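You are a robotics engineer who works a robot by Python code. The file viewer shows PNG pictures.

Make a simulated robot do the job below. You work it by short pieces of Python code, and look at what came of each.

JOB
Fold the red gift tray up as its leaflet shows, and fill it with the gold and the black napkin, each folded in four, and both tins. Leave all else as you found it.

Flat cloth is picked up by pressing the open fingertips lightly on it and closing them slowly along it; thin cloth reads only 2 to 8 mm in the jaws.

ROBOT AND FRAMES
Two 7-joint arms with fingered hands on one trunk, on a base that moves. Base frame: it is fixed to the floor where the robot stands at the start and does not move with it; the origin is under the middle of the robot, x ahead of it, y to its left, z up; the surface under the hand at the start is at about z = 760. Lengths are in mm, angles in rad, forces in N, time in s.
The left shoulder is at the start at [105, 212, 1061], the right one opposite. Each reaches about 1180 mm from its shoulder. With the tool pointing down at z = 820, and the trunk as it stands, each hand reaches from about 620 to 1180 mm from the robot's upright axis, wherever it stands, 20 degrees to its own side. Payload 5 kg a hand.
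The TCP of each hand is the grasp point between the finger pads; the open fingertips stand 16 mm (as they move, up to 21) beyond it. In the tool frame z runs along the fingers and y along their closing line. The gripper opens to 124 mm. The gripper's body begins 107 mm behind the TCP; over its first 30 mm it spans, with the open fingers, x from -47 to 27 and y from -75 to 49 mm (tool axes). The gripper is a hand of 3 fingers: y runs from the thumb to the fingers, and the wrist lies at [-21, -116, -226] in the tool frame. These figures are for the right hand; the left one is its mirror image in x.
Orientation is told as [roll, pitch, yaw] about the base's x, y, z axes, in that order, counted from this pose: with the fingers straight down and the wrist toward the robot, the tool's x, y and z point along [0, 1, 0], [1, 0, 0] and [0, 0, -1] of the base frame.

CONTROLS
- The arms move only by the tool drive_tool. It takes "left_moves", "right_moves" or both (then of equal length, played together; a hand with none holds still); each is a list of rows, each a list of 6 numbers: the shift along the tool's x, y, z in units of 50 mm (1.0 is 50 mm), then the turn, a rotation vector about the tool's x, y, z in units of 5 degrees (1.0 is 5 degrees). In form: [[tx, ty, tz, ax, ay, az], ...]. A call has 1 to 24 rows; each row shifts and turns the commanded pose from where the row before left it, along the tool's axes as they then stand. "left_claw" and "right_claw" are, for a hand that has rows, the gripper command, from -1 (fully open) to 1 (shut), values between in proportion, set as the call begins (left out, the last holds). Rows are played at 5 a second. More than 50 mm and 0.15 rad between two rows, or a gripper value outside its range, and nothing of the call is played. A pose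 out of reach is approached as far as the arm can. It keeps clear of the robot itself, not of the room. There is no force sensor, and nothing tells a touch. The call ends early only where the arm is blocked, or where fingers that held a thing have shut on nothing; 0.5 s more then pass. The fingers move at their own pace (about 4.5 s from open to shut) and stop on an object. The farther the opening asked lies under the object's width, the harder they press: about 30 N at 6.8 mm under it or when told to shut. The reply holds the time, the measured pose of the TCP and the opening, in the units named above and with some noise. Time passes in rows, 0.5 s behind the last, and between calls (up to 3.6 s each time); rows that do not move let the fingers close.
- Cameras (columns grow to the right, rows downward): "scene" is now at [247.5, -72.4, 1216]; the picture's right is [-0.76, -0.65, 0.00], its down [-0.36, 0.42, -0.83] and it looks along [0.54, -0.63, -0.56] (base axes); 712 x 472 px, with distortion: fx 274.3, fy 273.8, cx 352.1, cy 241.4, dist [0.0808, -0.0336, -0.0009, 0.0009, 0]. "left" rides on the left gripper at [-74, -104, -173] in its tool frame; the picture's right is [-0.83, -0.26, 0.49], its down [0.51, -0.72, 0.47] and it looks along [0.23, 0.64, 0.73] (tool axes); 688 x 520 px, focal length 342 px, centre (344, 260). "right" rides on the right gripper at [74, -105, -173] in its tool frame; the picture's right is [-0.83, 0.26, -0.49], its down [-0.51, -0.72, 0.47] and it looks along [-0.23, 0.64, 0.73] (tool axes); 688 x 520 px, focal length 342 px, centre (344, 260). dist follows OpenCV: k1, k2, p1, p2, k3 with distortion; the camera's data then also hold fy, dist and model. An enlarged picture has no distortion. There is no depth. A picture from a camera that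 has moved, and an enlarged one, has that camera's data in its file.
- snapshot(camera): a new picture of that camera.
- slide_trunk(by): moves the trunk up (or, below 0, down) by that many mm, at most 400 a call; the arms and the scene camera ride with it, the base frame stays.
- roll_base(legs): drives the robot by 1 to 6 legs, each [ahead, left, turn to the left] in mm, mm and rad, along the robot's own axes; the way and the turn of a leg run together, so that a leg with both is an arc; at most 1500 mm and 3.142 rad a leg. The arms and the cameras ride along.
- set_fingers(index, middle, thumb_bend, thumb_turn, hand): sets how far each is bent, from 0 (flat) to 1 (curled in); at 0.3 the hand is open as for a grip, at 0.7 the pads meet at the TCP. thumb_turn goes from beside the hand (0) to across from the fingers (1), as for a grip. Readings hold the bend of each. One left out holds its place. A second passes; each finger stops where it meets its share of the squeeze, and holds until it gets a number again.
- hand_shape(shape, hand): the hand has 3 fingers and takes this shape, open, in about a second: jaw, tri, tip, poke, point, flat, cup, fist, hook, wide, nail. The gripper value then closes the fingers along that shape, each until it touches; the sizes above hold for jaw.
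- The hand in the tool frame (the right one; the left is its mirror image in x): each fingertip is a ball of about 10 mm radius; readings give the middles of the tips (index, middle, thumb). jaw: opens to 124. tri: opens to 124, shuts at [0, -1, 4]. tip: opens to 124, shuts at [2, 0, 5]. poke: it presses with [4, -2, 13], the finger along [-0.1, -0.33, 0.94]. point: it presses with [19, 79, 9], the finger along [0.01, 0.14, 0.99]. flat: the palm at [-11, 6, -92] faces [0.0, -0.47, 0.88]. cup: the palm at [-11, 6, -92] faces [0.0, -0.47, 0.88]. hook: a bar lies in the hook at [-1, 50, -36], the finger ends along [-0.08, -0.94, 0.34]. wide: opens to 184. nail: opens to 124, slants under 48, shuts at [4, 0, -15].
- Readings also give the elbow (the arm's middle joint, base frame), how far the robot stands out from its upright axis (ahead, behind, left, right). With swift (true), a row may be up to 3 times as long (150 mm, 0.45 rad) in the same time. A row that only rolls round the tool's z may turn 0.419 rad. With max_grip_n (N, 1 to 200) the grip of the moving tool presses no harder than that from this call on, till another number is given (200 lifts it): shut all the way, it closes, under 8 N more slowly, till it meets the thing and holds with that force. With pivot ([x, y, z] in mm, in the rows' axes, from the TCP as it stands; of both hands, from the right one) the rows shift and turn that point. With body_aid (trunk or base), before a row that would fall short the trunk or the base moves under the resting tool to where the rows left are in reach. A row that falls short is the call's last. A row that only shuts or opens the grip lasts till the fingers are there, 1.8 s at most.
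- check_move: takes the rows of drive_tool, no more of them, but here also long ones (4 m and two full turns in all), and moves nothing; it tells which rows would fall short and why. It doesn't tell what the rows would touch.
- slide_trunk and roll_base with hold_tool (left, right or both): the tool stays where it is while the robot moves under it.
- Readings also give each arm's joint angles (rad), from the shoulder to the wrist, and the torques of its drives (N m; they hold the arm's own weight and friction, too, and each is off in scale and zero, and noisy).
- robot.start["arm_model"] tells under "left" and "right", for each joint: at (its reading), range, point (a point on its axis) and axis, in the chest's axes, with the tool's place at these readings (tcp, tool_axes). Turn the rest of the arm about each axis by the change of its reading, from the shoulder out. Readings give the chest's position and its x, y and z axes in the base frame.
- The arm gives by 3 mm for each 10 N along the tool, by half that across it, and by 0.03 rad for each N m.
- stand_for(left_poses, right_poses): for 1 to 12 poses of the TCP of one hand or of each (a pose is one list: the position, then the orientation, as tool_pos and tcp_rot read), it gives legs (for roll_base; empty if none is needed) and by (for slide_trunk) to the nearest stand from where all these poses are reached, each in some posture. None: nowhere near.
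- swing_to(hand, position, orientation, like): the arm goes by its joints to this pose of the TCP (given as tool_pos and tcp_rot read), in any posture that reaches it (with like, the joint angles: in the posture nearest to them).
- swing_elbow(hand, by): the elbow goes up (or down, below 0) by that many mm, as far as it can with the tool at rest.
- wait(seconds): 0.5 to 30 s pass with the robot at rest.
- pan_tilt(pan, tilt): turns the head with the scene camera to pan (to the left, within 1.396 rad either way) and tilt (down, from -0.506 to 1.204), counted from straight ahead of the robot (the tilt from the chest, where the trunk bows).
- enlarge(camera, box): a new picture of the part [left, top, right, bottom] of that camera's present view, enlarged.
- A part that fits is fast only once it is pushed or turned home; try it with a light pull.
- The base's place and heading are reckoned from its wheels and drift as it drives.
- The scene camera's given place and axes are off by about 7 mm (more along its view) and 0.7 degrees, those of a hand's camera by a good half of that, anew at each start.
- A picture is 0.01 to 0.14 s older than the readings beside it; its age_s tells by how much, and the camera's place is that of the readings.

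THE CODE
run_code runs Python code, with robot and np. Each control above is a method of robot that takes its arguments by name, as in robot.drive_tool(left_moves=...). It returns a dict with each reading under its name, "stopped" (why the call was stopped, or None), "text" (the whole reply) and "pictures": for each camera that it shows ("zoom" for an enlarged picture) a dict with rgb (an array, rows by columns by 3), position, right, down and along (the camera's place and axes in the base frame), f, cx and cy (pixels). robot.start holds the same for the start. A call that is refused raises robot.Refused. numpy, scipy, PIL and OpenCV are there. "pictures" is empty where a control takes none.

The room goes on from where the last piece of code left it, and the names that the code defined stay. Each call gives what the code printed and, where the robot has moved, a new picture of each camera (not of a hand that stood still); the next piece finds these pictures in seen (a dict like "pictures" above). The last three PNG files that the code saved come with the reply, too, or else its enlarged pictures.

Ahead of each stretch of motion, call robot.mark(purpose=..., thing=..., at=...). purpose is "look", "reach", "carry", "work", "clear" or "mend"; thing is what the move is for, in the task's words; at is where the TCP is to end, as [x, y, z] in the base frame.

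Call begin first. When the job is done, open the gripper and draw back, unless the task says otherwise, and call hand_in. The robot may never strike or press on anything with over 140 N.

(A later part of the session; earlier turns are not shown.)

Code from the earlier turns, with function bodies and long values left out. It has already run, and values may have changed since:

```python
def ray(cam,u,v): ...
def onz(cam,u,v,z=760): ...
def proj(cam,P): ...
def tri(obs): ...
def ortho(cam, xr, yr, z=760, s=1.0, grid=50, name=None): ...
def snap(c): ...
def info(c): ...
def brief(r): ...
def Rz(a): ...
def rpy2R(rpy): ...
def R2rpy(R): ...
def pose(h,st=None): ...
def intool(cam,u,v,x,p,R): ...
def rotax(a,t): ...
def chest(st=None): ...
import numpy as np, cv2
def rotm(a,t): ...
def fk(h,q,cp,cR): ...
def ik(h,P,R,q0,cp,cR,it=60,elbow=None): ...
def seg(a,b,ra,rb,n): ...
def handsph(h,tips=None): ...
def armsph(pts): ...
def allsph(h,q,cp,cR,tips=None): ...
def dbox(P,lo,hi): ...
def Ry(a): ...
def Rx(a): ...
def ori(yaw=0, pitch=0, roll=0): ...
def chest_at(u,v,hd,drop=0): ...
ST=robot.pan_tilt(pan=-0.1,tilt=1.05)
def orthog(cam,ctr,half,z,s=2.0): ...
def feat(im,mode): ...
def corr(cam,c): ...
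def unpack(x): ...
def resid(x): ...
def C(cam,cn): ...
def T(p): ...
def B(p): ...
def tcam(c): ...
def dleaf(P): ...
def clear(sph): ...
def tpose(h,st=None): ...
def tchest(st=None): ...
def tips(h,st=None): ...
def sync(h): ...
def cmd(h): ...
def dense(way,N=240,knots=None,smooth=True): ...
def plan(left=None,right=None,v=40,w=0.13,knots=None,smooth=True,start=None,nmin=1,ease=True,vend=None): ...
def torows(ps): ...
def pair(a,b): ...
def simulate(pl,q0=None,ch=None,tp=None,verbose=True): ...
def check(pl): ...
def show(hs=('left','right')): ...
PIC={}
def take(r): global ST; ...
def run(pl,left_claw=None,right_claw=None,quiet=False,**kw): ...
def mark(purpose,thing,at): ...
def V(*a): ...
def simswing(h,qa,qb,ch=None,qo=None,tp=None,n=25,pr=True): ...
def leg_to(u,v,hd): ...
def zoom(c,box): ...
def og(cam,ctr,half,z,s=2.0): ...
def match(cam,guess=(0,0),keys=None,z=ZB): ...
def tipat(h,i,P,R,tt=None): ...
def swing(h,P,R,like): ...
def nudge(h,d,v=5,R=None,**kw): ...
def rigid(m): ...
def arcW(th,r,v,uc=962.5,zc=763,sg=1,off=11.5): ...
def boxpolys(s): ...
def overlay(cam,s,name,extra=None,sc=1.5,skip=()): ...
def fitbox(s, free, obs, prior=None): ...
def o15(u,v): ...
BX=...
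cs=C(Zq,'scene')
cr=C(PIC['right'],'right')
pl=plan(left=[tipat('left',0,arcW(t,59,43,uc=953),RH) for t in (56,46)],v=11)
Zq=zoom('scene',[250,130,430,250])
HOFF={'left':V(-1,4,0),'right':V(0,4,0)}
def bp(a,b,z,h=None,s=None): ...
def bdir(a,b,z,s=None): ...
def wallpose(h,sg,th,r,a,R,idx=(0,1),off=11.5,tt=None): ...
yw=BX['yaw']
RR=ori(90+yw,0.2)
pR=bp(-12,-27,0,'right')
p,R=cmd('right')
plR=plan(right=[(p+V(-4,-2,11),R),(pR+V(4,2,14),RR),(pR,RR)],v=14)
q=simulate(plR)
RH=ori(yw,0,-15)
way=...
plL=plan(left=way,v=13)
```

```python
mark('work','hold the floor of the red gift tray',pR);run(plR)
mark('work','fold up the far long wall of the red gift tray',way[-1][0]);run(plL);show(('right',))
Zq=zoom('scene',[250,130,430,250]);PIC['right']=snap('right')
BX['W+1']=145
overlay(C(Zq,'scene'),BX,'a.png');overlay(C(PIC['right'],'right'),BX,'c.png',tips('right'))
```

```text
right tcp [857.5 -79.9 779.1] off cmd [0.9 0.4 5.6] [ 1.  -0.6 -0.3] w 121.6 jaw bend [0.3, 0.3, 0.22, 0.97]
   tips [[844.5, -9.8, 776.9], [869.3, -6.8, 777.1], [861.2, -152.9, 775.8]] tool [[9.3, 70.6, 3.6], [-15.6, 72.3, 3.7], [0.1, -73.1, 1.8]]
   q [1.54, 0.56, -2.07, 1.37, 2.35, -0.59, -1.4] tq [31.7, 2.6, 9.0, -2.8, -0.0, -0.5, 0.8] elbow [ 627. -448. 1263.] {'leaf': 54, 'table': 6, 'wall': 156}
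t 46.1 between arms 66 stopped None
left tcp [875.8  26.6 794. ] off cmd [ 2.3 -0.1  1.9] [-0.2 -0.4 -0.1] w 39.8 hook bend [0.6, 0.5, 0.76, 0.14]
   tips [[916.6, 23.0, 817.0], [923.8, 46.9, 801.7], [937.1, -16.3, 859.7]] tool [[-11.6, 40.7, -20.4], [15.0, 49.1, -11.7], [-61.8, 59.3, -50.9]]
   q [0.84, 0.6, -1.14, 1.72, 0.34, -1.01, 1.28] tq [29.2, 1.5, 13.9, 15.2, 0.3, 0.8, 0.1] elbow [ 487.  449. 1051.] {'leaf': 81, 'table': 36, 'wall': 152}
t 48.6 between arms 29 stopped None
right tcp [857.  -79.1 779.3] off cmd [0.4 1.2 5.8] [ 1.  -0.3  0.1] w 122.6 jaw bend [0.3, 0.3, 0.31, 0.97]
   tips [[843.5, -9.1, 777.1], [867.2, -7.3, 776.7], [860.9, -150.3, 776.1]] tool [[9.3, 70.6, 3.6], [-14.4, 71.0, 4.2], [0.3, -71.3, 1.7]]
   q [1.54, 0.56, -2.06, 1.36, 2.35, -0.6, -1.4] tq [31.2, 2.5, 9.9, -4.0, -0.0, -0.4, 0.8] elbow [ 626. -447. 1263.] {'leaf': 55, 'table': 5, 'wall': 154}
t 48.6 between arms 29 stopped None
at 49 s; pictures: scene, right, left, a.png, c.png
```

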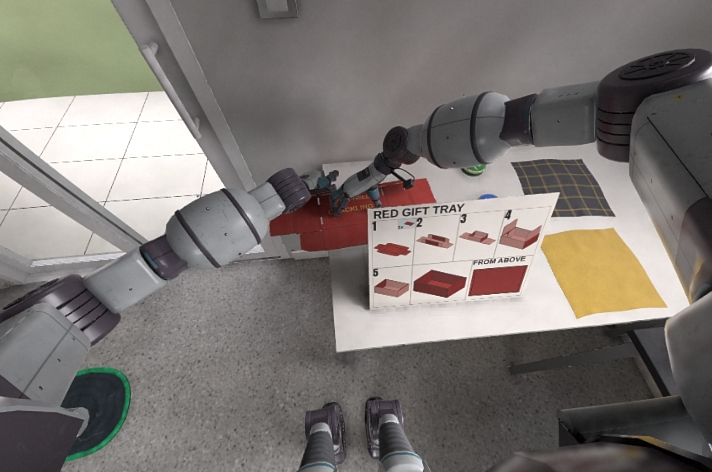

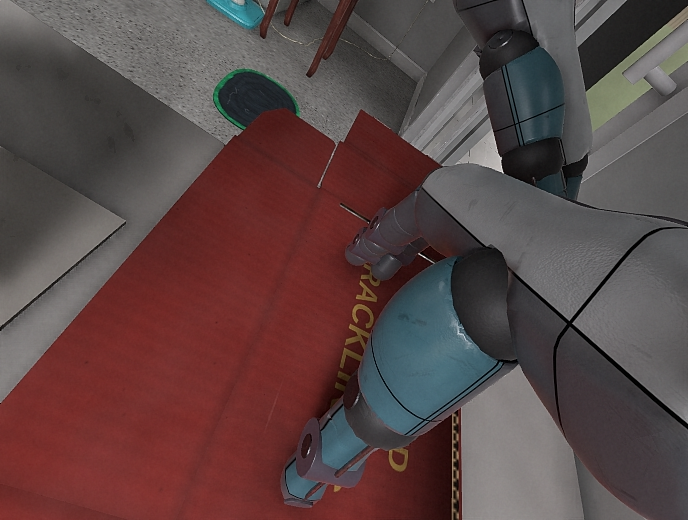

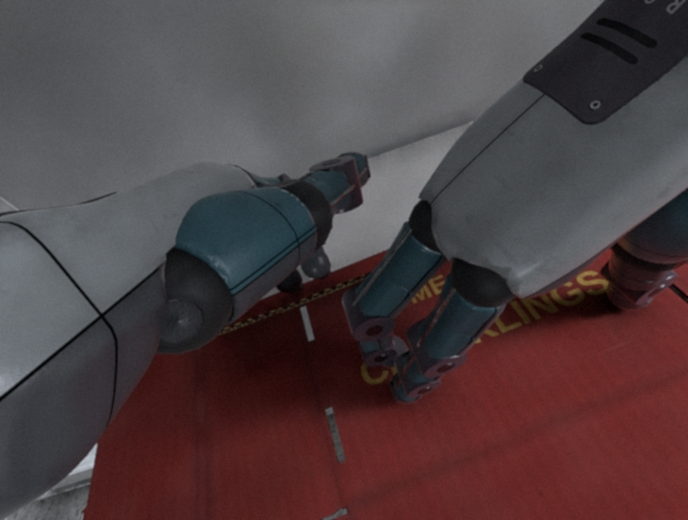

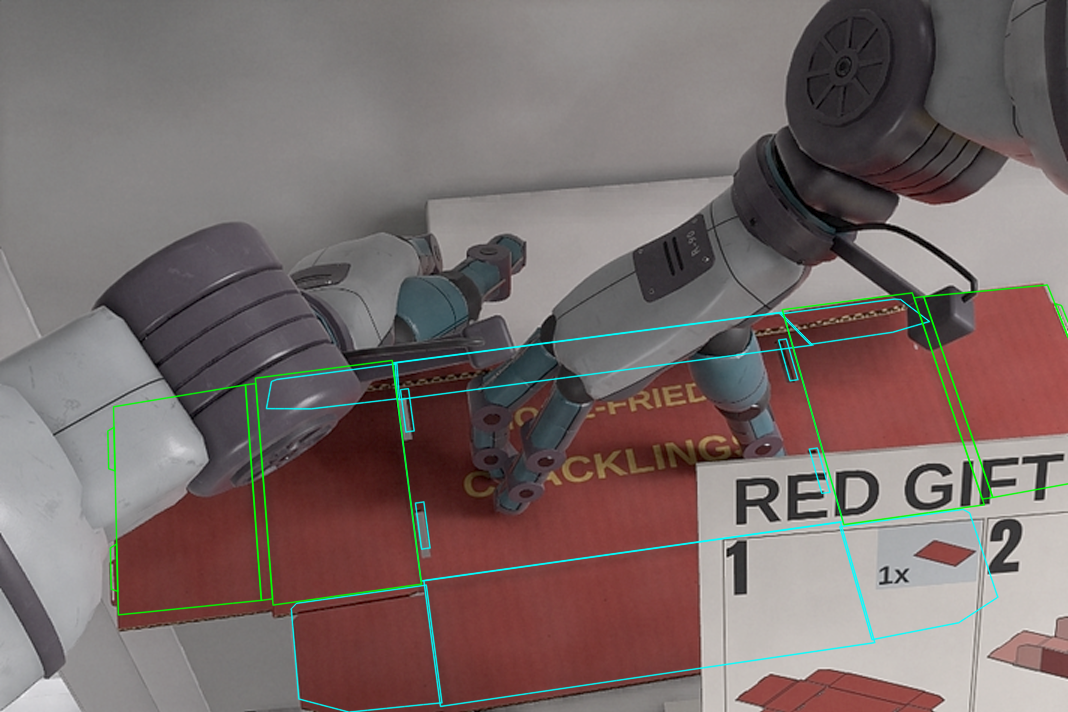

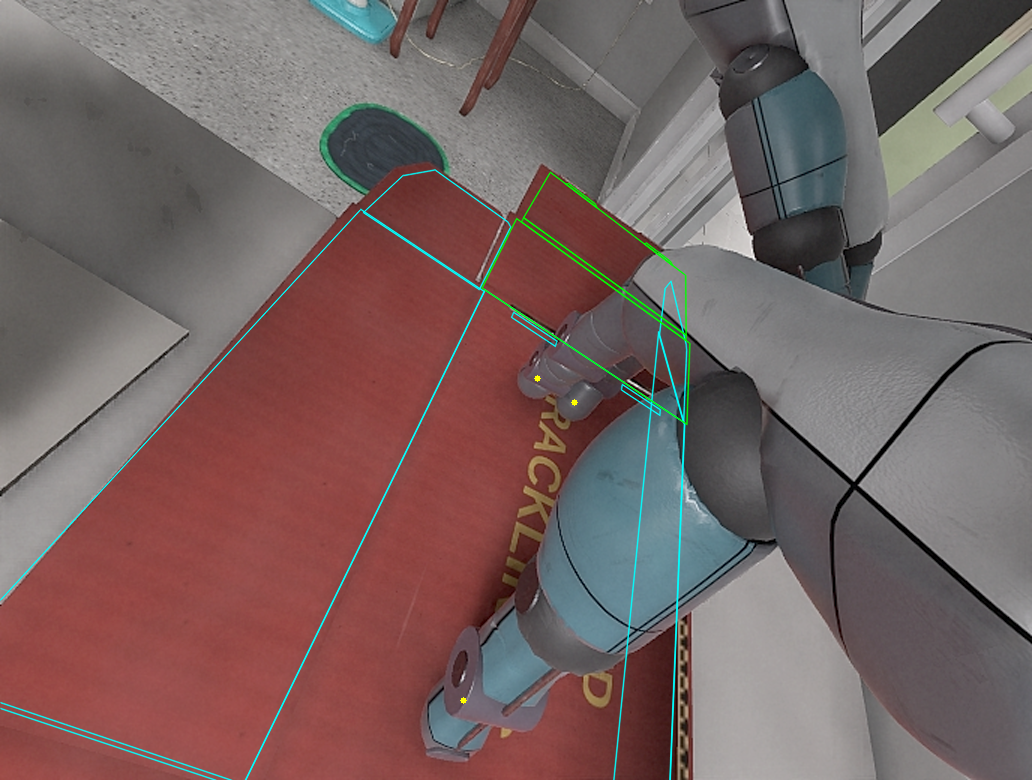

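```python
cs=C(Zq,'scene')
BX=fitbox(BX,['u','v','yaw','W+1'],[(cs,'I+1',1,o15(119,628)),(cs,'O+1',1,o15(273,614)),(cs,'E-1+1',3,o15(300,688)),(cs,'W+1',(1,2),o15(420,382)),(cs,'W+1',(1,2),o15(780,330)),(cs,'slot+1-1',2,o15(786,341)),(cs,'slot-1+1',2,o15(422,557))])
way=[wallpose('left',1,t,r_,a_,RH,tt=[[-11.3,41.8,-19.8],[15.3,45.8,-12.9]]) for t,r_,a_ in [(150,60,88),(154,60,88)]]
run(plan(left=way,v=6))
Zq=zoom('scene',[250,130,430,250]);overlay(C(Zq,'scene'),dict(BX,**{'W+1':145}),'a.png')
way=[wallpose('left',1,t,r_,a_,RH,tt=[[-11.3,41.8,-19.8],[15.3,45.8,-12.9]]) for t,r_,a_ in [(135,61,88),(115,62,88),(95,63,88),(76,64,88)]]
run(plan(left=way,v=16))
Zq2=zoom('scene',[250,130,430,250]);overlay(C(Zq2,'scene'),dict(BX,**{'W+1':90}),'b.png')
PIC['right']=snap('right');overlay(C(PIC['right'],'right'),dict(BX,**{'W+1':90}),'c.png',tips('right'))
```

```text
{'u': 880.9, 'v': -70.6, 'yaw': 3.8, 'W+1': 137.3} res [-0.1, -3.7, 0.5, -2.0, 0.4, 8.6, 0.6, -0.6, -0.8, -0.8, 0.0, -2.2]
left tcp [869.2  27.5 791.9] off cmd [5.1 0.7 5. ] [-0.1 -0.9 -0.2] w 40.0 hook bend [0.59, 0.5, 0.76, 0.14]
   tips [[911.0, 22.8, 814.5], [917.7, 46.4, 800.6], [929.9, -15.7, 858.1]] tool [[-12.4, 41.8, -19.4], [13.7, 49.6, -11.9], [-61.8, 59.3, -50.9]]
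   q [0.83, 0.61, -1.14, 1.74, 0.31, -1.01, 1.29] tq [22.2, 1.4, 9.7, 15.6, 1.9, 0.2, 0.1] elbow [ 482.  452. 1048.] {'leaf': 75, 'table': 35, 'wall': 159}
t 49.5 between arms 27 stopped None
left tcp [934.9  30.2 800.1] off cmd [-0.  -1.2 -0.2] [-0.2 -0.  -0. ] w 40.0 hook bend [0.59, 0.52, 0.76, 0.14]
   tips [[977.0, 25.8, 822.1], [979.2, 49.3, 807.5], [996.7, -12.6, 865.4]] tool [[-12.4, 41.8, -19.4], [14.0, 45.3, -11.5], [-61.8, 59.3, -50.9]]
   q [0.92, 0.55, -1.13, 1.58, 0.42, -0.97, 1.2] tq [38.6, 1.4, 19.0, 13.7, -1.1, 1.2, 0.0] elbow [ 518.  427. 1062.] {'leaf': 135, 'table': 43, 'wall': 92}
t 52.1 between arms 68 stopped None
at 53 s; pictures: scene, right, left, a.png, b.png, c.png
```

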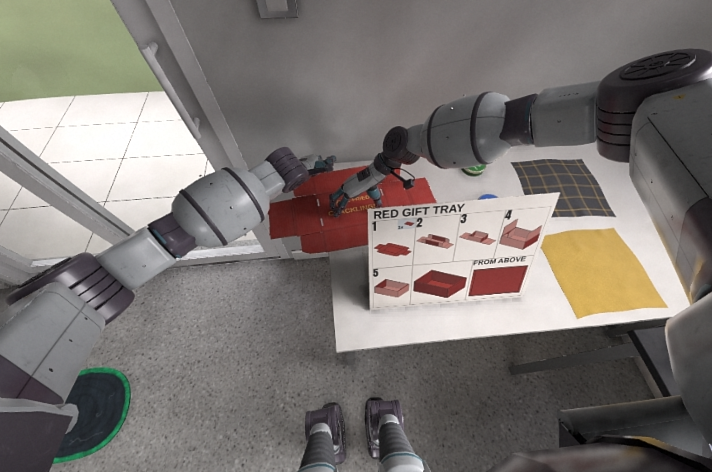

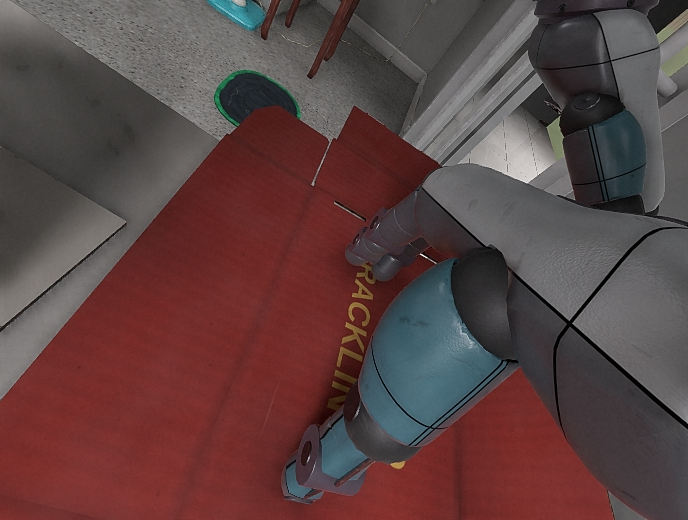

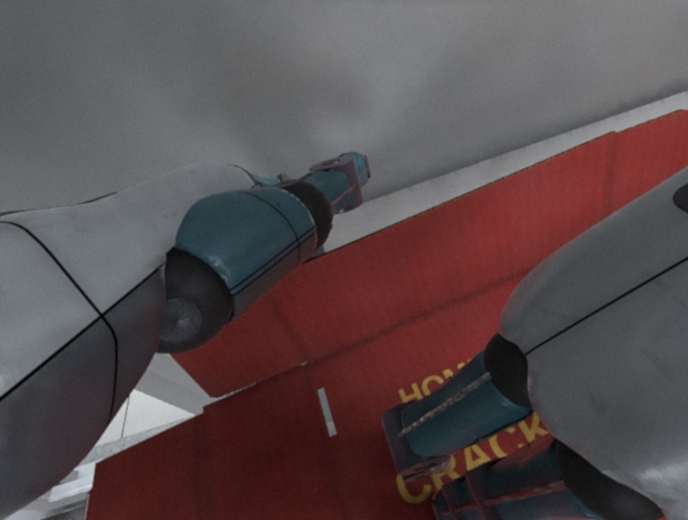

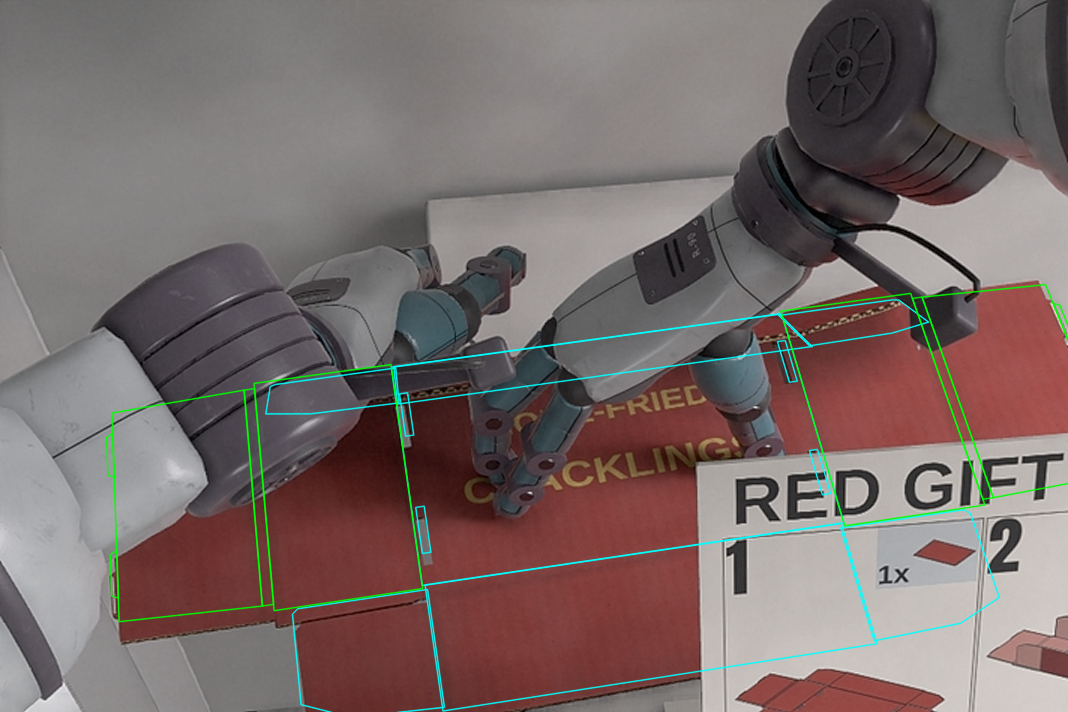

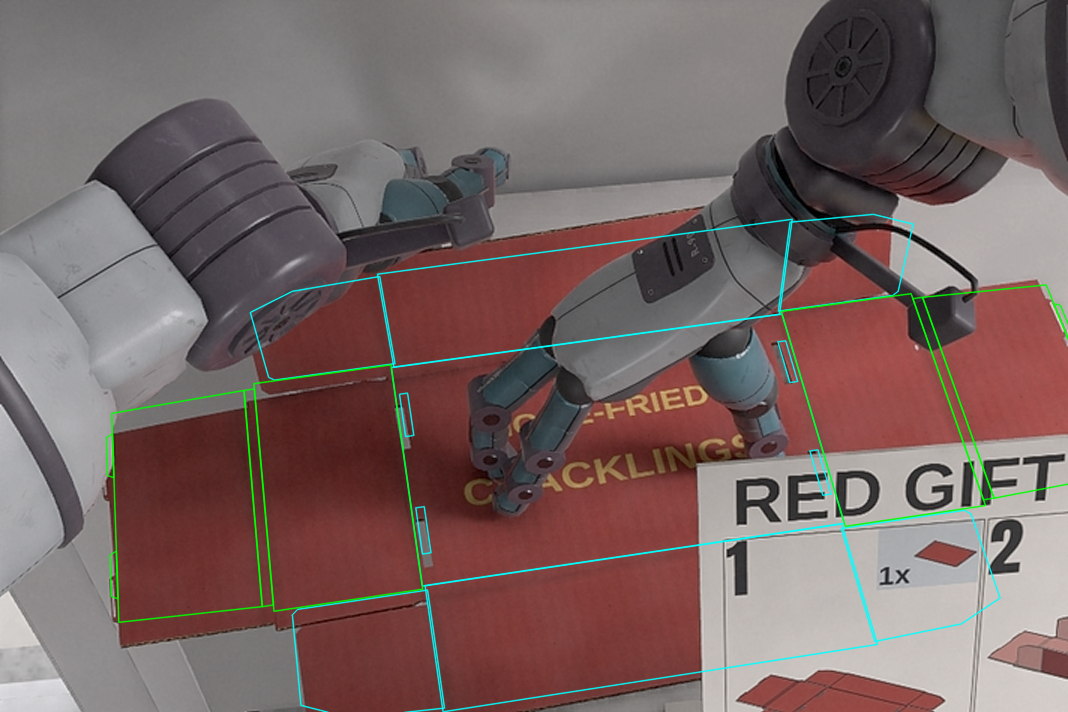

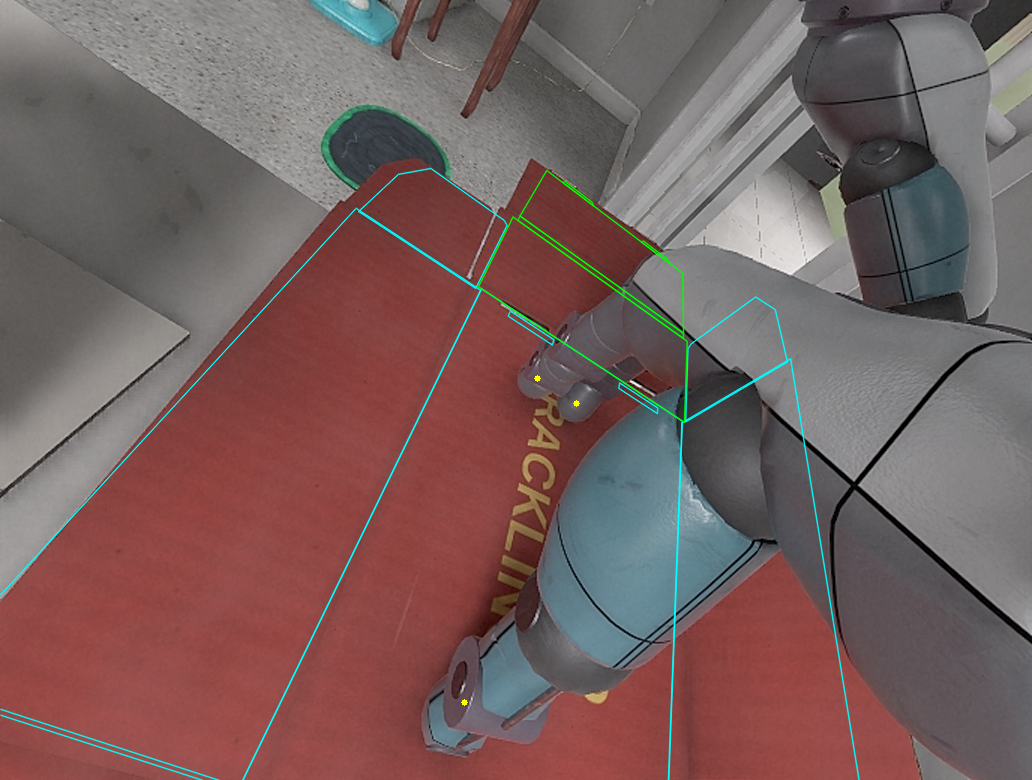

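```python
cs=C(Zq2,'scene');cl=C(seen['left'],'left')
BX=fitbox(BX,['u','v','yaw','W+1'],[(cs,'I+1',1,o15(120,644)),(cs,'I+1',2,o15(114,433)),(cs,'O+1',1,o15(276,627)),(cs,'E-1+1',3,o15(304,699)),(cs,'W+1',(1,2),o15(520,235)),(cs,'W+1',(1,2),o15(690,210)),(cs,'slot+1+1',2,o15(396,409)),(cs,'slot-1+1',2,o15(425,567)),(cs,'I-1',2,o15(1040,282))])
sl=fitbox(BX,['u','v','W+1','E+1-1'],[(cl,'slot+1+1',2,(316,389)),(cl,'slot+1+1',1,(329,437)),(cl,'W+1',(1,2),(350,245)),(cl,'W+1',1,(612,131)),(cl,'E+1-1',4,(680,110))])
overlay(cs,BX,'a.png');overlay(cl,sl,'b.png',tips('left'));show()
```

```text
{'u': 876.5, 'v': -70.3, 'yaw': 5.2, 'W+1': 73.2} res [0.6, -2.8, -3.7, -2.7, 0.7, -1.3, 1.6, 10.4, -0.1, 0.1, 0.6, -3.1, -0.1, -1.6, 0.5, 0.1]
{'u': 873.7, 'v': -63.5, 'W+1': 71.5, 'E+1-1': -2.5} res [-0.4, 1.0, -0.9, 0.7, 1.5, 0.6, 0.1, 0.2, -2.0]
left tcp [934.9  30.2 800.1] off cmd [-0.  -1.2 -0.2] [-0.2 -0.  -0. ] w 40.0 hook bend [0.59, 0.52, 0.76, 0.14]
   tips [[977.0, 25.8, 822.1], [979.2, 49.3, 807.5], [996.7, -12.6, 865.4]] tool [[-12.4, 41.8, -19.4], [14.0, 45.3, -11.5], [-61.8, 59.3, -50.9]]
   q [0.92, 0.55, -1.13, 1.58, 0.42, -0.97, 1.2] tq [38.6, 1.4, 19.0, 13.7, -1.1, 1.2, 0.0] elbow [ 518.  427. 1062.] {'leaf': 135, 'table': 43, 'wall': 92}
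right tcp [856.5 -78.5 779.4] off cmd [0.  1.8 5.9] [ 1.1 -0.3  0.3] w 116.8 jaw bend [0.3, 0.3, 0.35, 0.97]
   tips [[842.8, -8.6, 777.4], [867.7, -6.1, 776.6], [861.3, -150.0, 775.8]] tool [[9.3, 70.6, 3.6], [-15.7, 71.5, 4.6], [-0.2, -71.7, 2.0]]
   q [1.54, 0.56, -2.06, 1.37, 2.35, -0.6, -1.4] tq [33.5, 3.8, 10.9, -5.6, -0.2, -0.1, 0.7] elbow [ 628. -448. 1262.] {'leaf': 53, 'table': 4, 'wall': 155}
t 52.1 between arms 68 stopped None
at 53 s; pictures: a.png, b.png
```

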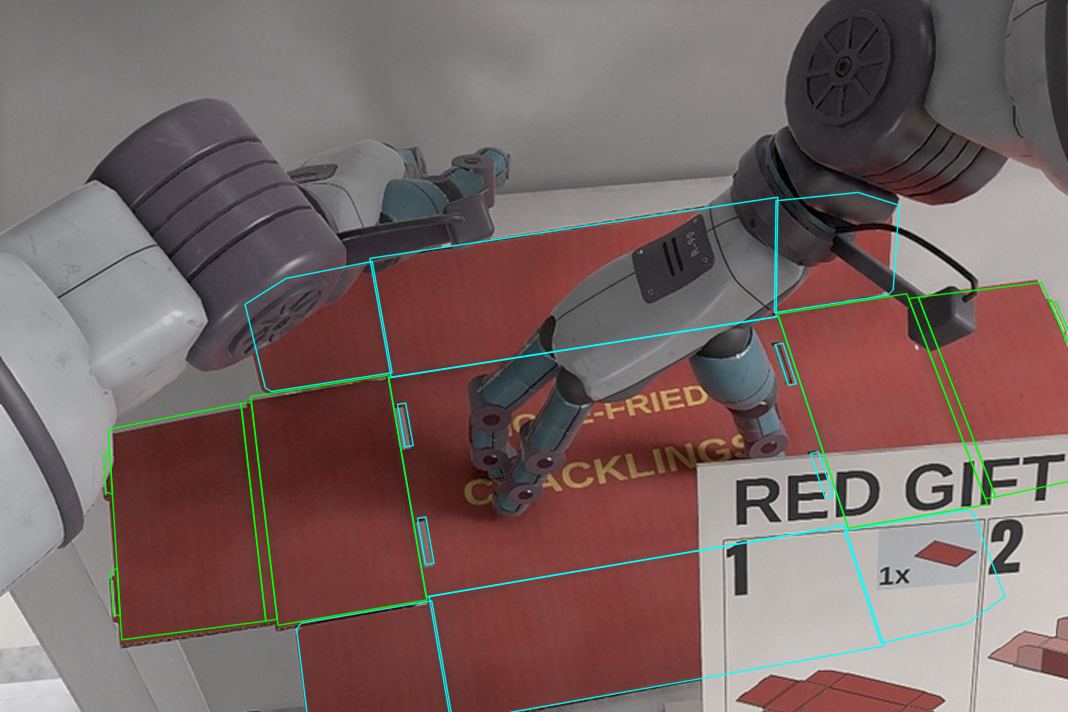

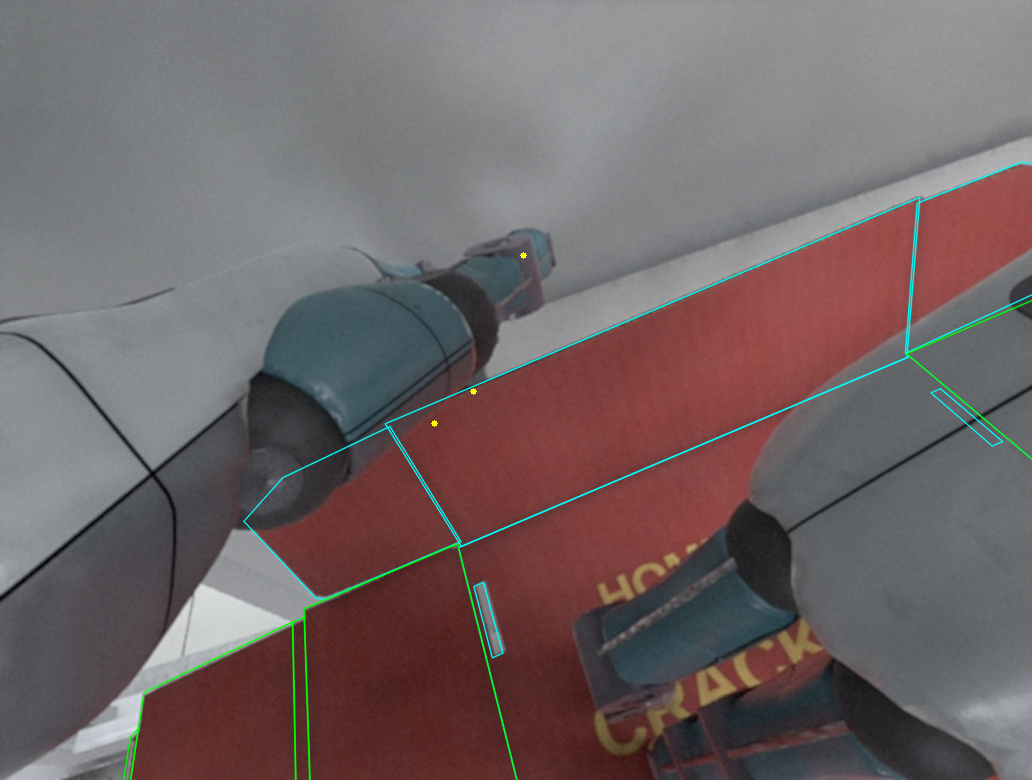

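```python
HOFF={'left':V(-2,5.5,0),'right':V(0,4,0)}
def dpanel(P,pg):
    # distance of points to a convex planar polygon
    n=np.cross(pg[1]-pg[0],pg[2]-pg[1]);n=n/np.linalg.norm(n);h=(P-pg[0])@n;ins=np.ones(len(P),bool);de=np.full(len(P),1e9)
    for a,b in zip(pg,np.roll(pg,-1,0)):
        ins&=np.cross(b-a,P-a)@n>=0
        t=np.clip((P-a)@(b-a)/((b-a)@(b-a)),0,1);de=np.minimum(de,np.linalg.norm(P-a-t[:,None]*(b-a),axis=1))
    return np.where(ins,np.abs(h),de)
def fingsph(h,tt):
    s=1 if h=='right' else -1;t=np.array(tt,float)
    b=np.array([0,-29,-121.]);mid=b*0.5+t[2]*0.5+np.array([0,-4,0])
    return [np.array(seg(t[0],[9*s,38,-103],10.5,13.5,16)),np.array(seg(t[1],[-16*s,38,-103],10.5,13.5,16)),np.array(seg(t[2],mid,10.5,15,9)+seg(mid,b,18,22,6))]
def place(sp,P,R): o=sp.copy();o[:,:3]=P+sp[:,:3]@R.T;return o
def gap(sp,pgs): return min((dpanel(sp[:,:3],pg)-sp[:,3]-1.5).min() for pg in pgs)
def touch(h,P,R,n,pgs,sp,lo=-10,hi=60):
    # slide the hand along n (away from the panels) to where it just touches
    s=hi
    while s>lo and gap(place(sp,P+n*s,R),pgs)>0: s-=0.25
    return P+n*s
def hbox(h,s):
    s=dict(s);s['u']+=HOFF[h][0];s['v']+=HOFF[h][1];s['z']=761.5;return boxpolys(s)
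def wallpose2(h,sg,th,r,a,R,tt):
    t=np.radians(th);d=bdir(0,sg*np.cos(t),np.sin(t));n=bdir(0,sg*np.sin(t),-np.cos(t))
    pg=hbox(h,dict(BX,**{f'W{sg:+d}':th}));pgs=[pg[k] for k in (f'W{sg:+d}',f'E{sg:+d}+1')]
    P=bp(a,sg*76.5,0,h)+d*r-R@np.array(tt[0],float);f=fingsph(h,tt)
    return (touch(h,P,R,n,pgs,np.vstack(f[:2])),R)
yw=BX['yaw']
JL=np.array([[-9.1,70.3,4.6],[16.1,72.8,5.0],[-0.4,-71.6,1.8]])
RN=ori(yw-22,40,-12)
wayN=[wallpose2('left',-1,t,r_,a_,RN,JL) for t,r_,a_ in [(0,61,126),(12,61,126),(24,61,124),(36,62,108),(48,63,92),(62,64,84),(78,64,80),(95,64,80),(112,63,80),(126,62,80),(140,62,80)]]
for P_,R_ in wayN: print(P_.round(1),(P_+JL@R_.T).round(1).tolist(),{k:round(v) for k,v in clear(place(handsph('left',JL),P_,R_)).items()})
p,R=cmd('left')
via1=(V(850,110,905),ori(yw-10,12,-12))
pRn=bp(-12,12,0,'right');pRn[2]=773.5;RR=ori(90+yw,0.8)
pr,Rr=cmd('right')
pl1=plan(left=[(p+V(8,10,45),R),(V(915,70,890),ori(yw-4,4,-14)),via1],right=[(pr+V(2,0,12),Rr),(pRn+V(-4,0,14),RR),(pRn,RR)],v=30);q=simulate(pl1)
P0=wayN[0][0]
pl2=plan(left=[(P0+V(-5,50,90),ori(yw-20,32,-12)),(P0+V(-38,14,5),RN),(P0+V(-20,6,-7),RN),(P0+V(0,0,-6),RN)],start={'left':via1},v=35);q=simulate(pl2,q,tp={'left':JL})
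pl3=plan(left=wayN,start={'left':pl2['left'][-1]},v=12);q=simulate(pl3,q,tp={'left':JL})
```

```text
[671.8  64.9 691.1] [[726.1, 48.2, 733.8], [735.4, 71.4, 729.8], [617.5, 70.6, 644.8]] {'leaf': 116, 'table': 12, 'wall': 354}
[668.4  64.6 709.5] [[722.7, 47.9, 752.2], [732.0, 71.1, 748.2], [614.0, 70.3, 663.3]] {'leaf': 113, 'table': 12, 'wall': 357}
[669.6  62.7 726.8] [[723.9, 46.0, 769.5], [733.2, 69.2, 765.5], [615.2, 68.4, 680.5]] {'leaf': 111, 'table': 12, 'wall': 356}
[674.9  47.1 742.9] [[729.2, 30.4, 785.5], [738.5, 53.7, 781.5], [620.5, 52.8, 696.6]] {'leaf': 96, 'table': 15, 'wall': 351}
[680.4  31.5 754.1] [[734.7, 14.9, 796.8], [744.0, 38.1, 792.8], [626.0, 37.2, 707.8]] {'leaf': 83, 'table': 5, 'wall': 345}
[688.7  24.2 766.4] [[743.0, 7.6, 809.0], [752.3, 30.8, 805.0], [634.3, 29.9, 720.1]] {'leaf': 80, 'table': -4, 'wall': 337}
[701.8  21.4 777.3] [[756.1, 4.8, 820.0], [765.4, 28.0, 816.0], [647.5, 27.1, 731.0]] {'leaf': 83, 'table': -9, 'wall': 324}
[719.   23.  785.2] [[773.3, 6.3, 827.8], [782.6, 29.5, 823.8], [664.6, 28.7, 738.9]] {'leaf': 89, 'table': -7, 'wall': 306}
[738.3  24.7 786.7] [[792.6, 8.1, 829.3], [801.9, 31.3, 825.3], [684.0, 30.4, 740.4]] {'leaf': 83, 'table': -6, 'wall': 287}
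[754.5  26.2 783. ] [[808.8, 9.6, 825.7], [818.1, 32.8, 821.7], [700.1, 31.9, 736.7]] {'leaf': 79, 'table': -4, 'wall': 271}
[770.1  27.6 775.9] [[824.4, 11.0, 818.5], [833.7, 34.2, 814.5], [715.8, 33.3, 729.6]] {'leaf': 76, 'table': -3, 'wall': 255}
sim left 8 rows {'leaf': 132, 'table': 43, 'wall': 84, 'err': 0, 'dq': 1} q [ 0.84  0.86 -1.09  2.02  0.28 -0.99  1.25] elbow [ 440.  547. 1110.]
sim right 8 rows {'leaf': 53, 'table': -1, 'wall': 117, 'err': 0, 'dq': 0} q [ 1.51  0.5  -2.02  1.22  2.38 -0.7  -1.47] elbow [ 636. -422. 1247.]
between arms 68
sim left 12 rows {'leaf': 117, 'table': 12, 'wall': 166, 'err': 0, 'dq': 2} q [ 0.14  0.69 -0.98  1.77 -1.39 -0.62  2.16] elbow [225. 489. 979.]
between arms 115
sim left 18 rows {'leaf': 76, 'table': -9, 'wall': 255, 'err': 0, 'dq': 0} q [ 0.32  0.66 -0.97  1.86 -0.95 -0.6   1.78] elbow [297. 476. 977.]
between arms 37
at 53 s; pictures: none, as the robot has not moved
```

```python
spec=[(0,61,126,40),(12,61,126,40),(24,61,124,38),(36,62,108,34),(48,63,92,29),(62,64,84,24),(78,64,80,20),(95,64,80,18),(112,63,80,18),(126,62,80,18),(140,62,80,18)]
wayN=[wallpose2('left',-1,t,r_,a_,ori(yw-32,pt,-14),JL) for t,r_,a_,pt in spec];RN=wayN[0][1]
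for P_,R_ in wayN: print(P_.round(1),(P_+JL@R_.T).round(1).tolist(),{k:round(v) for k,v in clear(place(handsph('left',JL),P_,R_)).items()})
via1=(V(850,110,905),ori(yw-14,12,-12))
pl1=plan(left=[(p+V(8,10,45),R),(V(915,70,890),ori(yw-5,4,-14)),via1],right=[(pr+V(2,0,12),Rr),(pRn+V(-4,0,14),RR),(pRn,RR)],v=30);q=simulate(pl1)
P0=wayN[0][0]
pl2=plan(left=[(P0+V(-10,45,100),ori(yw-28,32,-14)),(P0+V(-42,14,15),RN),(P0+V(-22,6,-7),RN),(P0+V(0,0,-6),RN)],start={'left':via1},v=35);q=simulate(pl2,q,tp={'left':JL})
pl3=plan(left=wayN,start={'left':pl2['left'][-1]},v=12);q=simulate(pl3,q,tp={'left':JL})
def boxgap(h,pl,tt,s=None,skip=()):
    pg=hbox(h,s or BX);pgs=[v for k,v in pg.items() if k[0] in 'WEOSIf' and k not in skip];sp=np.vstack([handsph(h)]+fingsph(h,tt))
    ps=pl[h];out=[]
    for (a,Ra),(b,Rb) in zip(ps[:-1],ps[1:]): out.append(min(gap(place(sp,a*(1-t)+b*t,Rb if t>0.5 else Ra),pgs) for t in (0.25,0.5,0.75,1)))
    return np.round(out).tolist()
print(boxgap('left',pl1,ST['left_fingertips']),boxgap('left',pl2,JL))
```

```text
[674.9  72.7 688.4] [[726.1, 48.2, 731.0], [739.3, 69.3, 726.2], [621.6, 86.3, 642.5]] {'leaf': 116, 'table': 12, 'wall': 350}
[670.9  72.4 707.1] [[722.2, 47.9, 749.7], [735.3, 69.0, 744.9], [617.7, 86.0, 661.2]] {'leaf': 113, 'table': 12, 'wall': 354}
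[669.6  71.4 724.4] [[722.0, 45.8, 765.1], [735.1, 66.9, 760.2], [615.1, 86.2, 680.4]] {'leaf': 110, 'table': 10, 'wall': 354}
[671.2  57.7 743.6] [[725.4, 30.1, 780.2], [738.6, 51.1, 775.2], [614.4, 74.7, 703.4]] {'leaf': 95, 'table': 10, 'wall': 350}
[675.4  44.7 762.6] [[731.5, 14.6, 793.9], [744.8, 35.5, 788.7], [616.1, 64.3, 727.5]] {'leaf': 82, 'table': 20, 'wall': 344}
[682.9  39.8 781.8] [[740.6, 7.4, 807.7], [753.8, 28.2, 802.2], [621.6, 61.9, 752.1]] {'leaf': 78, 'table': 26, 'wall': 335}
[694.4  38.6 798. ] [[753.0, 4.5, 819.3], [766.3, 25.3, 813.7], [631.9, 62.6, 772.7]] {'leaf': 82, 'table': 29, 'wall': 323}
[710.5  40.9 809.1] [[769.3, 6.0, 828.2], [782.6, 26.7, 822.4], [647.4, 65.8, 786.1]] {'leaf': 94, 'table': 37, 'wall': 306}
[730.1  42.7 811.8] [[788.9, 7.7, 830.8], [802.2, 28.5, 825.1], [667.0, 67.6, 788.7]] {'leaf': 108, 'table': 40, 'wall': 287}
[746.5  44.2 809.1] [[805.4, 9.2, 828.2], [818.7, 30.0, 822.5], [683.5, 69.1, 786.1]] {'leaf': 121, 'table': 40, 'wall': 270}
[763.2  45.7 802.4] [[822.0, 10.8, 821.4], [835.3, 31.5, 815.7], [700.1, 70.6, 779.3]] {'leaf': 132, 'table': 39, 'wall': 254}
sim left 8 rows {'leaf': 135, 'table': 43, 'wall': 84, 'err': 0, 'dq': 1} q [ 0.85  0.88 -1.09  2.01  0.33 -0.92  1.18] elbow [ 439.  552. 1118.]
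sim right 8 rows {'leaf': 53, 'table': -1, 'wall': 117, 'err': 0, 'dq': 0} q [ 1.51  0.5  -2.02  1.22  2.38 -0.7  -1.47] elbow [ 636. -422. 1247.]
between arms 68
sim left 13 rows {'leaf': 118, 'table': 12, 'wall': 165, 'err': 0, 'dq': 6} q [ 0.01  0.64 -0.71  1.73 -1.87 -0.25  2.55] elbow [181. 472. 969.]
between arms 111
sim left 19 rows {'leaf': 78, 'table': 9, 'wall': 254, 'err': 0, 'dq': 3} q [ 0.06  0.03 -0.07  1.96 -2.58  1.01  2.8 ] elbow [198. 219. 887.]
between arms 40
[-0.0, 7.0, 17.0, 36.0, 54.0, 69.0, 83.0, 94.0] [76.0, 83.0, 84.0, 75.0, 73.0, 74.0, 53.0, 29.0, 5.0, -2.0, 8.0, 13.0, 5.0]
at 53 s; pictures: none, as the robot has not moved
```

```python
spec=[(0,61,126,38),(12,61,126,37),(24,61,124,33),(36,62,112,26),(48,63,96,18),(62,64,84,13),(78,64,80,10),(95,64,80,10),(112,63,80,11),(126,62,80,12),(140,62,80,13)]
wayN=[wallpose2('left',-1,t,r_,a_,ori(yw-21,pt,-12),JL) for t,r_,a_,pt in spec];RN=wayN[0][1]
for P_,R_ in wayN: print(P_.round(1),(P_+JL@R_.T).round(1).tolist(),{k:round(v) for k,v in clear(place(handsph('left',JL),P_,R_)).items()})
via1=(V(840,110,905),ori(yw-10,12,-12))
pl1=plan(left=[(p+V(10,10,45),R),(V(915,70,890),ori(yw-4,4,-14)),via1],right=[(pr+V(2,0,12),Rr),(pRn+V(-4,0,14),RR),(pRn,RR)],v=30);q=simulate(pl1)
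P0=wayN[0][0]
pl2=plan(left=[(P0+V(-22,35,110),ori(yw-18,30,-12)),(P0+V(-46,14,25),RN),(P0+V(-32,6,-5),RN),(P0+V(0,0,-6),RN)],start={'left':via1},v=32);q=simulate(pl2,q,tp={'left':JL})
pl3=plan(left=wayN,start={'left':pl2['left'][-1]},v=12);q=simulate(pl3,q,tp={'left':JL})
print(boxgap('left',pl1,ST['left_fingertips']),boxgap('left',pl2,JL))
```

```text
[670.3  64.7 692.1] [[726.1, 48.2, 732.8], [735.1, 71.6, 728.7], [614.4, 70.3, 647.6]] {'leaf': 116, 'table': 12, 'wall': 354}
[665.9  64.8 710.8] [[722.3, 47.9, 750.5], [731.3, 71.2, 746.4], [609.3, 70.7, 667.3]] {'leaf': 113, 'table': 12, 'wall': 358}
[663.9  64.3 730.9] [[722.6, 45.9, 766.5], [731.6, 69.2, 762.2], [604.7, 71.9, 691.4]] {'leaf': 110, 'table': 11, 'wall': 357}
[663.4  55.1 752.5] [[725.2, 34.1, 780.4], [734.3, 57.3, 775.9], [600.2, 65.4, 720.2]] {'leaf': 99, 'table': 11, 'wall': 355}
[666.9  42.2 775.1] [[731.2, 18.6, 793.9], [740.3, 41.7, 789.1], [600.5, 55.5, 751.8]] {'leaf': 85, 'table': 19, 'wall': 349}
[677.4  32.8 795.8] [[742.5, 7.5, 808.8], [751.7, 30.6, 803.7], [609.6, 47.7, 778.4]] {'leaf': 79, 'table': 18, 'wall': 337}
[691.2  30.9 810.7] [[756.6, 4.8, 820.1], [765.8, 27.8, 814.9], [622.8, 46.8, 796.9]] {'leaf': 84, 'table': 32, 'wall': 323}
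[707.9  32.4 818.4] [[773.3, 6.3, 827.8], [782.5, 29.4, 822.6], [639.5, 48.3, 804.6]] {'leaf': 96, 'table': 39, 'wall': 307}
[727.1  33.9 818.8] [[792.4, 8.1, 829.4], [801.6, 31.1, 824.2], [658.8, 49.5, 803.8]] {'leaf': 96, 'table': 39, 'wall': 287}
[743.   35.  814.3] [[808.2, 9.5, 826.1], [817.4, 32.6, 821.0], [674.9, 50.3, 798.1]] {'leaf': 90, 'table': 35, 'wall': 272}
[758.8  36.2 806.1] [[824.0, 10.9, 819.1], [833.1, 34.0, 814.0], [691.0, 51.1, 788.7]] {'leaf': 86, 'table': 28, 'wall': 256}
sim left 9 rows {'leaf': 130, 'table': 43, 'wall': 83, 'err': 0, 'dq': 1} q [ 0.83  0.87 -1.09  2.05  0.26 -0.99  1.26] elbow [ 435.  550. 1110.]
sim right 9 rows {'leaf': 53, 'table': -1, 'wall': 117, 'err': 0, 'dq': 0} q [ 1.51  0.5  -2.02  1.22  2.38 -0.7  -1.47] elbow [ 636. -422. 1247.]
between arms 68
sim left 14 rows {'leaf': 117, 'table': 12, 'wall': 176, 'err': 0, 'dq': 2} q [ 0.2   0.73 -1.07  1.8  -1.28 -0.67  2.11] elbow [246. 500. 988.]
between arms 116
sim left 20 rows {'leaf': 79, 'table': 10, 'wall': 256, 'err': 0, 'dq': 2} q [ 0.72  0.8  -1.23  2.02  0.04 -0.84  1.28] elbow [ 414.  526. 1066.]
between arms 38
[-0.0, 7.0, 17.0, 32.0, 48.0, 62.0, 76.0, 91.0, 101.0] [82.0, 92.0, 95.0, 90.0, 89.0, 92.0, 75.0, 54.0, 31.0, 12.0, 7.0, 14.0, 12.0, 4.0]
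at 53 s; pictures: none, as the robot has not moved
```

```python
mark('reach','near long wall of the red gift tray',P0)
run(pl1,quiet=True);take(robot.hand_shape(shape='jaw',hand='left'))
pl2a={'left':pl2['left'][:-3]}
run(pl2a);show(('right',))
Zq=zoom('scene',[250,150,430,270]);overlay(C(Zq,'scene'),BX,'a.png',tips('left'))
overlay(C(PIC['left'],'left'),dict(BX,u=BX['u']-2,v=BX['v']+5.5),'b.png',tips('left'))
```

```text
left tcp [625.5  77.  711.6] off cmd [ 0.8 -0.6 -0.8] [-0.2 -0.4 -0. ] w 123.6 jaw bend [0.3, 0.3, 0.3, 0.97]
   tips [[681.3, 60.5, 753.7], [688.9, 83.3, 748.0], [569.9, 82.7, 666.8]] tool [[-9.3, 71.1, 4.0], [15.3, 71.6, 5.1], [-0.1, -71.6, 1.7]]
   q [0.14, 0.8, -1.08, 1.91, -1.3, -0.73, 2.1] tq [10.4, 11.2, 10.7, 18.3, -1.6, -0.3, 0.2] elbow [ 223.  526. 1009.] {'leaf': 124, 'table': 24, 'wall': 400}
t 59.4 between arms 184 stopped None
right tcp [890.3 -76.1 779.9] off cmd [0.7 1.1 6.4] [ 0.4 -0.4  0. ] w 113.0 jaw bend [0.3, 0.3, 0.38, 0.97]
   tips [[874.6, -6.6, 777.7], [899.7, -2.9, 776.3], [896.8, -145.9, 776.8]] tool [[9.3, 70.6, 3.6], [-16.0, 71.9, 5.2], [-0.1, -70.2, 1.6]]
   q [1.52, 0.51, -2.03, 1.24, 2.4, -0.69, -1.48] tq [35.6, 2.1, 11.1, -5.2, 0.2, 0.2, 0.7] elbow [ 637. -424. 1253.] {'leaf': 68, 'table': 5, 'wall': 117}
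t 59.4 between arms 184 stopped None
at 59 s; pictures: scene, right, left, a.png, b.png
```

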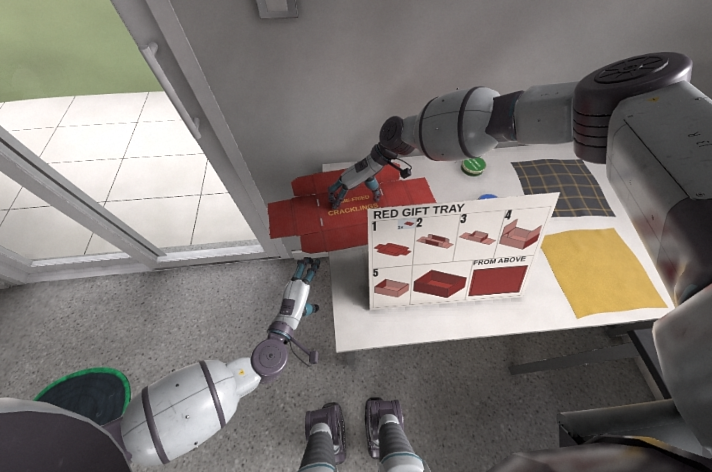

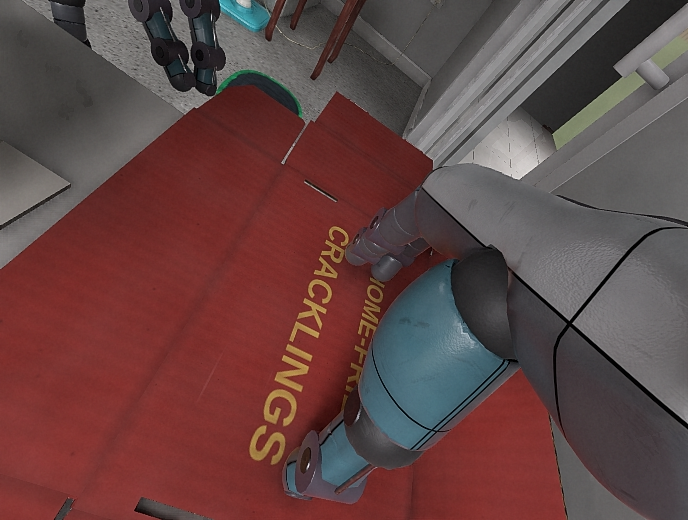

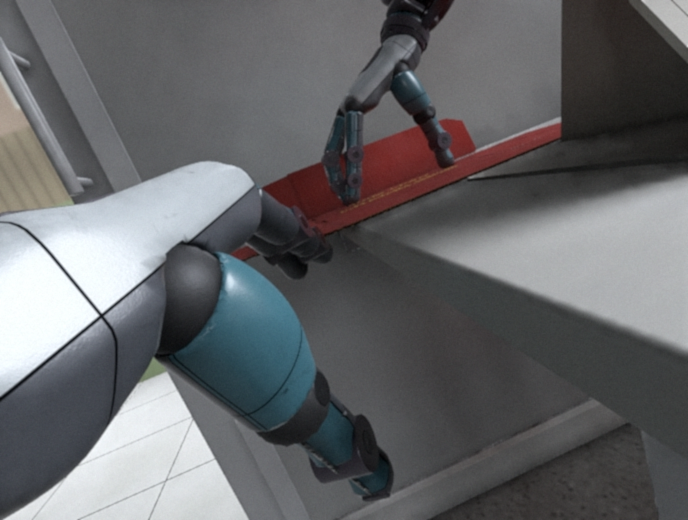

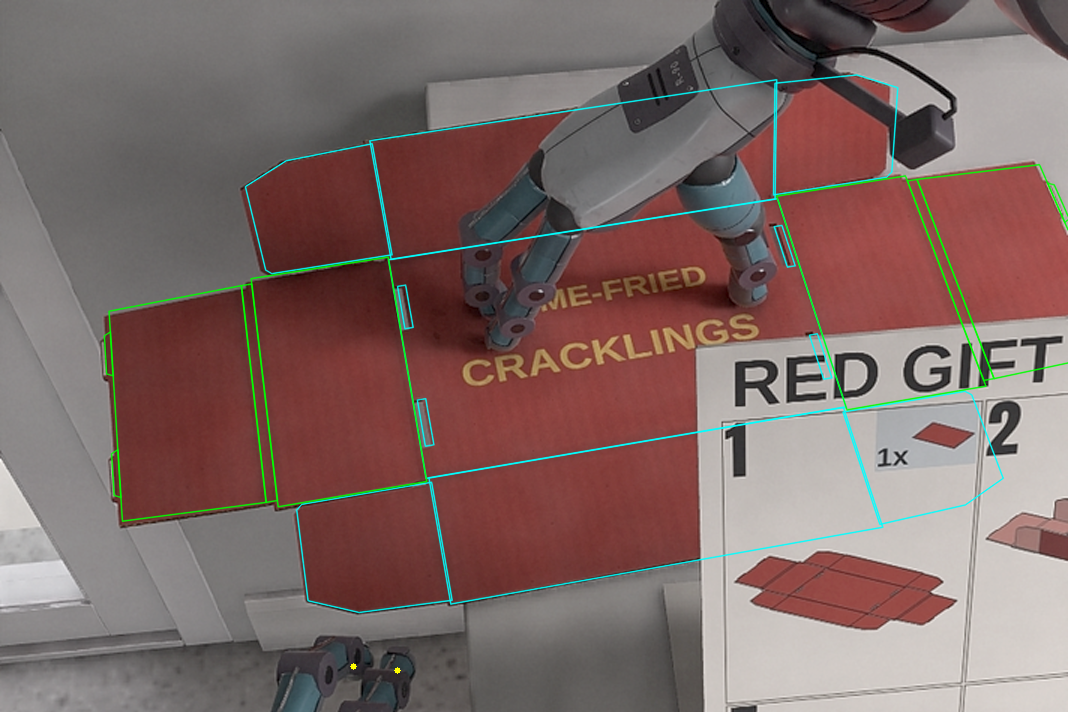

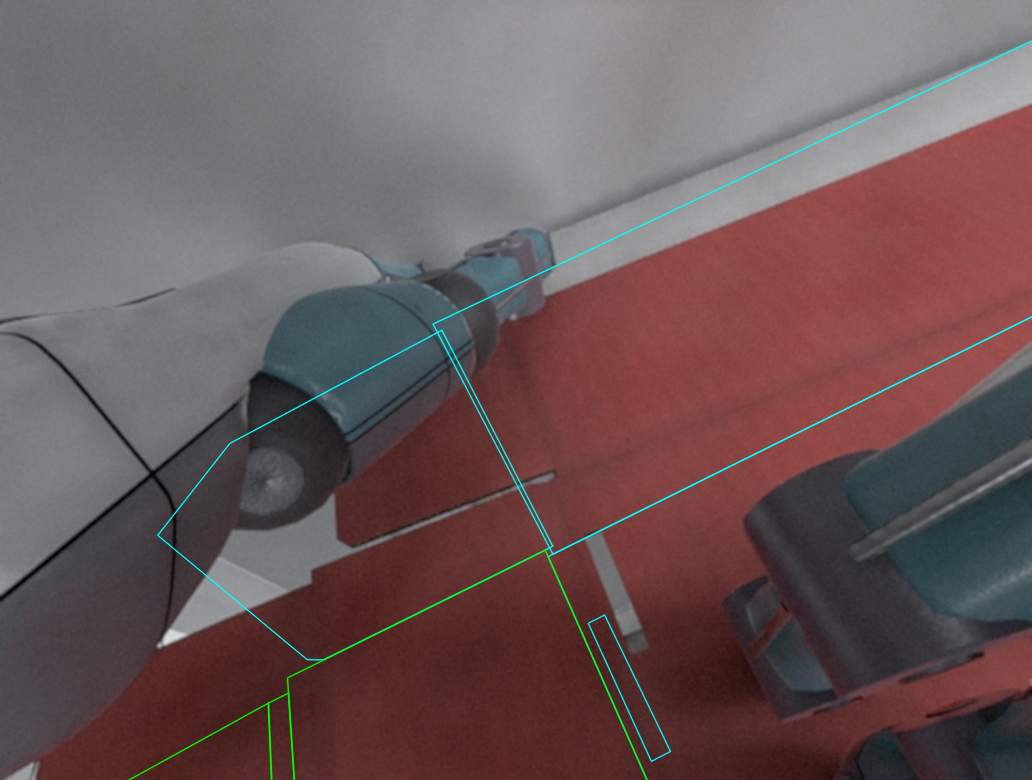

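```python
pl=plan(left=[(P0+V(-30,5,-6),RN),(P0+V(-4,0,-6),RN)],v=14,vend=0.8);print(boxgap('left',pl,JL));run(pl,quiet=True)
mark('work','fold up the near long wall of the red gift tray',wayN[-1][0])
pl=plan(left=wayN[:6],v=11,vend=0.7);run(pl);show(('right',))
Zq=zoom('scene',[250,150,430,270]);overlay(C(Zq,'scene'),dict(BX,**{'W-1':62}),'a.png',tips('left'))
```

```text
[13.0, 17.0, 22.0, 14.0, 7.0]
left tcp [678.5  32.6 794.8] off cmd [ 1.  -0.2 -1. ] [-0.2 -0.3  0.3] w 124.0 jaw bend [0.28, 0.3, 0.3, 0.97]
   tips [[746.5, 6.5, 811.0], [751.9, 30.9, 802.7], [610.7, 47.4, 777.1]] tool [[-10.1, 73.9, 2.7], [16.0, 71.9, 5.2], [-0.1, -71.6, 1.7]]
   q [0.57, 0.84, -1.23, 2.14, -0.13, -0.9, 1.36] tq [21.7, 7.9, 15.2, 17.0, -1.5, 1.1, 0.1] elbow [ 366.  538. 1052.] {'leaf': 80, 'table': 17, 'wall': 337}
t 65.8 between arms 111 stopped None
right tcp [892.4 -77.2 780.1] off cmd [ 2.8 -0.1  6.6] [ 0.5 -0.5  0.1] w 113.6 jaw bend [0.3, 0.3, 0.38, 0.98]
   tips [[876.6, -7.7, 777.9], [901.9, -5.1, 777.3], [898.8, -146.3, 776.5]] tool [[9.3, 70.6, 3.6], [-16.1, 70.9, 4.5], [0.0, -69.4, 2.1]]
   q [1.52, 0.51, -2.03, 1.23, 2.4, -0.7, -1.48] tq [32.3, 0.2, 9.8, -1.3, 0.6, -0.8, 1.1] elbow [ 637. -423. 1252.] {'leaf': 68, 'table': 6, 'wall': 115}
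t 65.8 between arms 111 stopped None
at 66 s; pictures: scene, left, a.png
```

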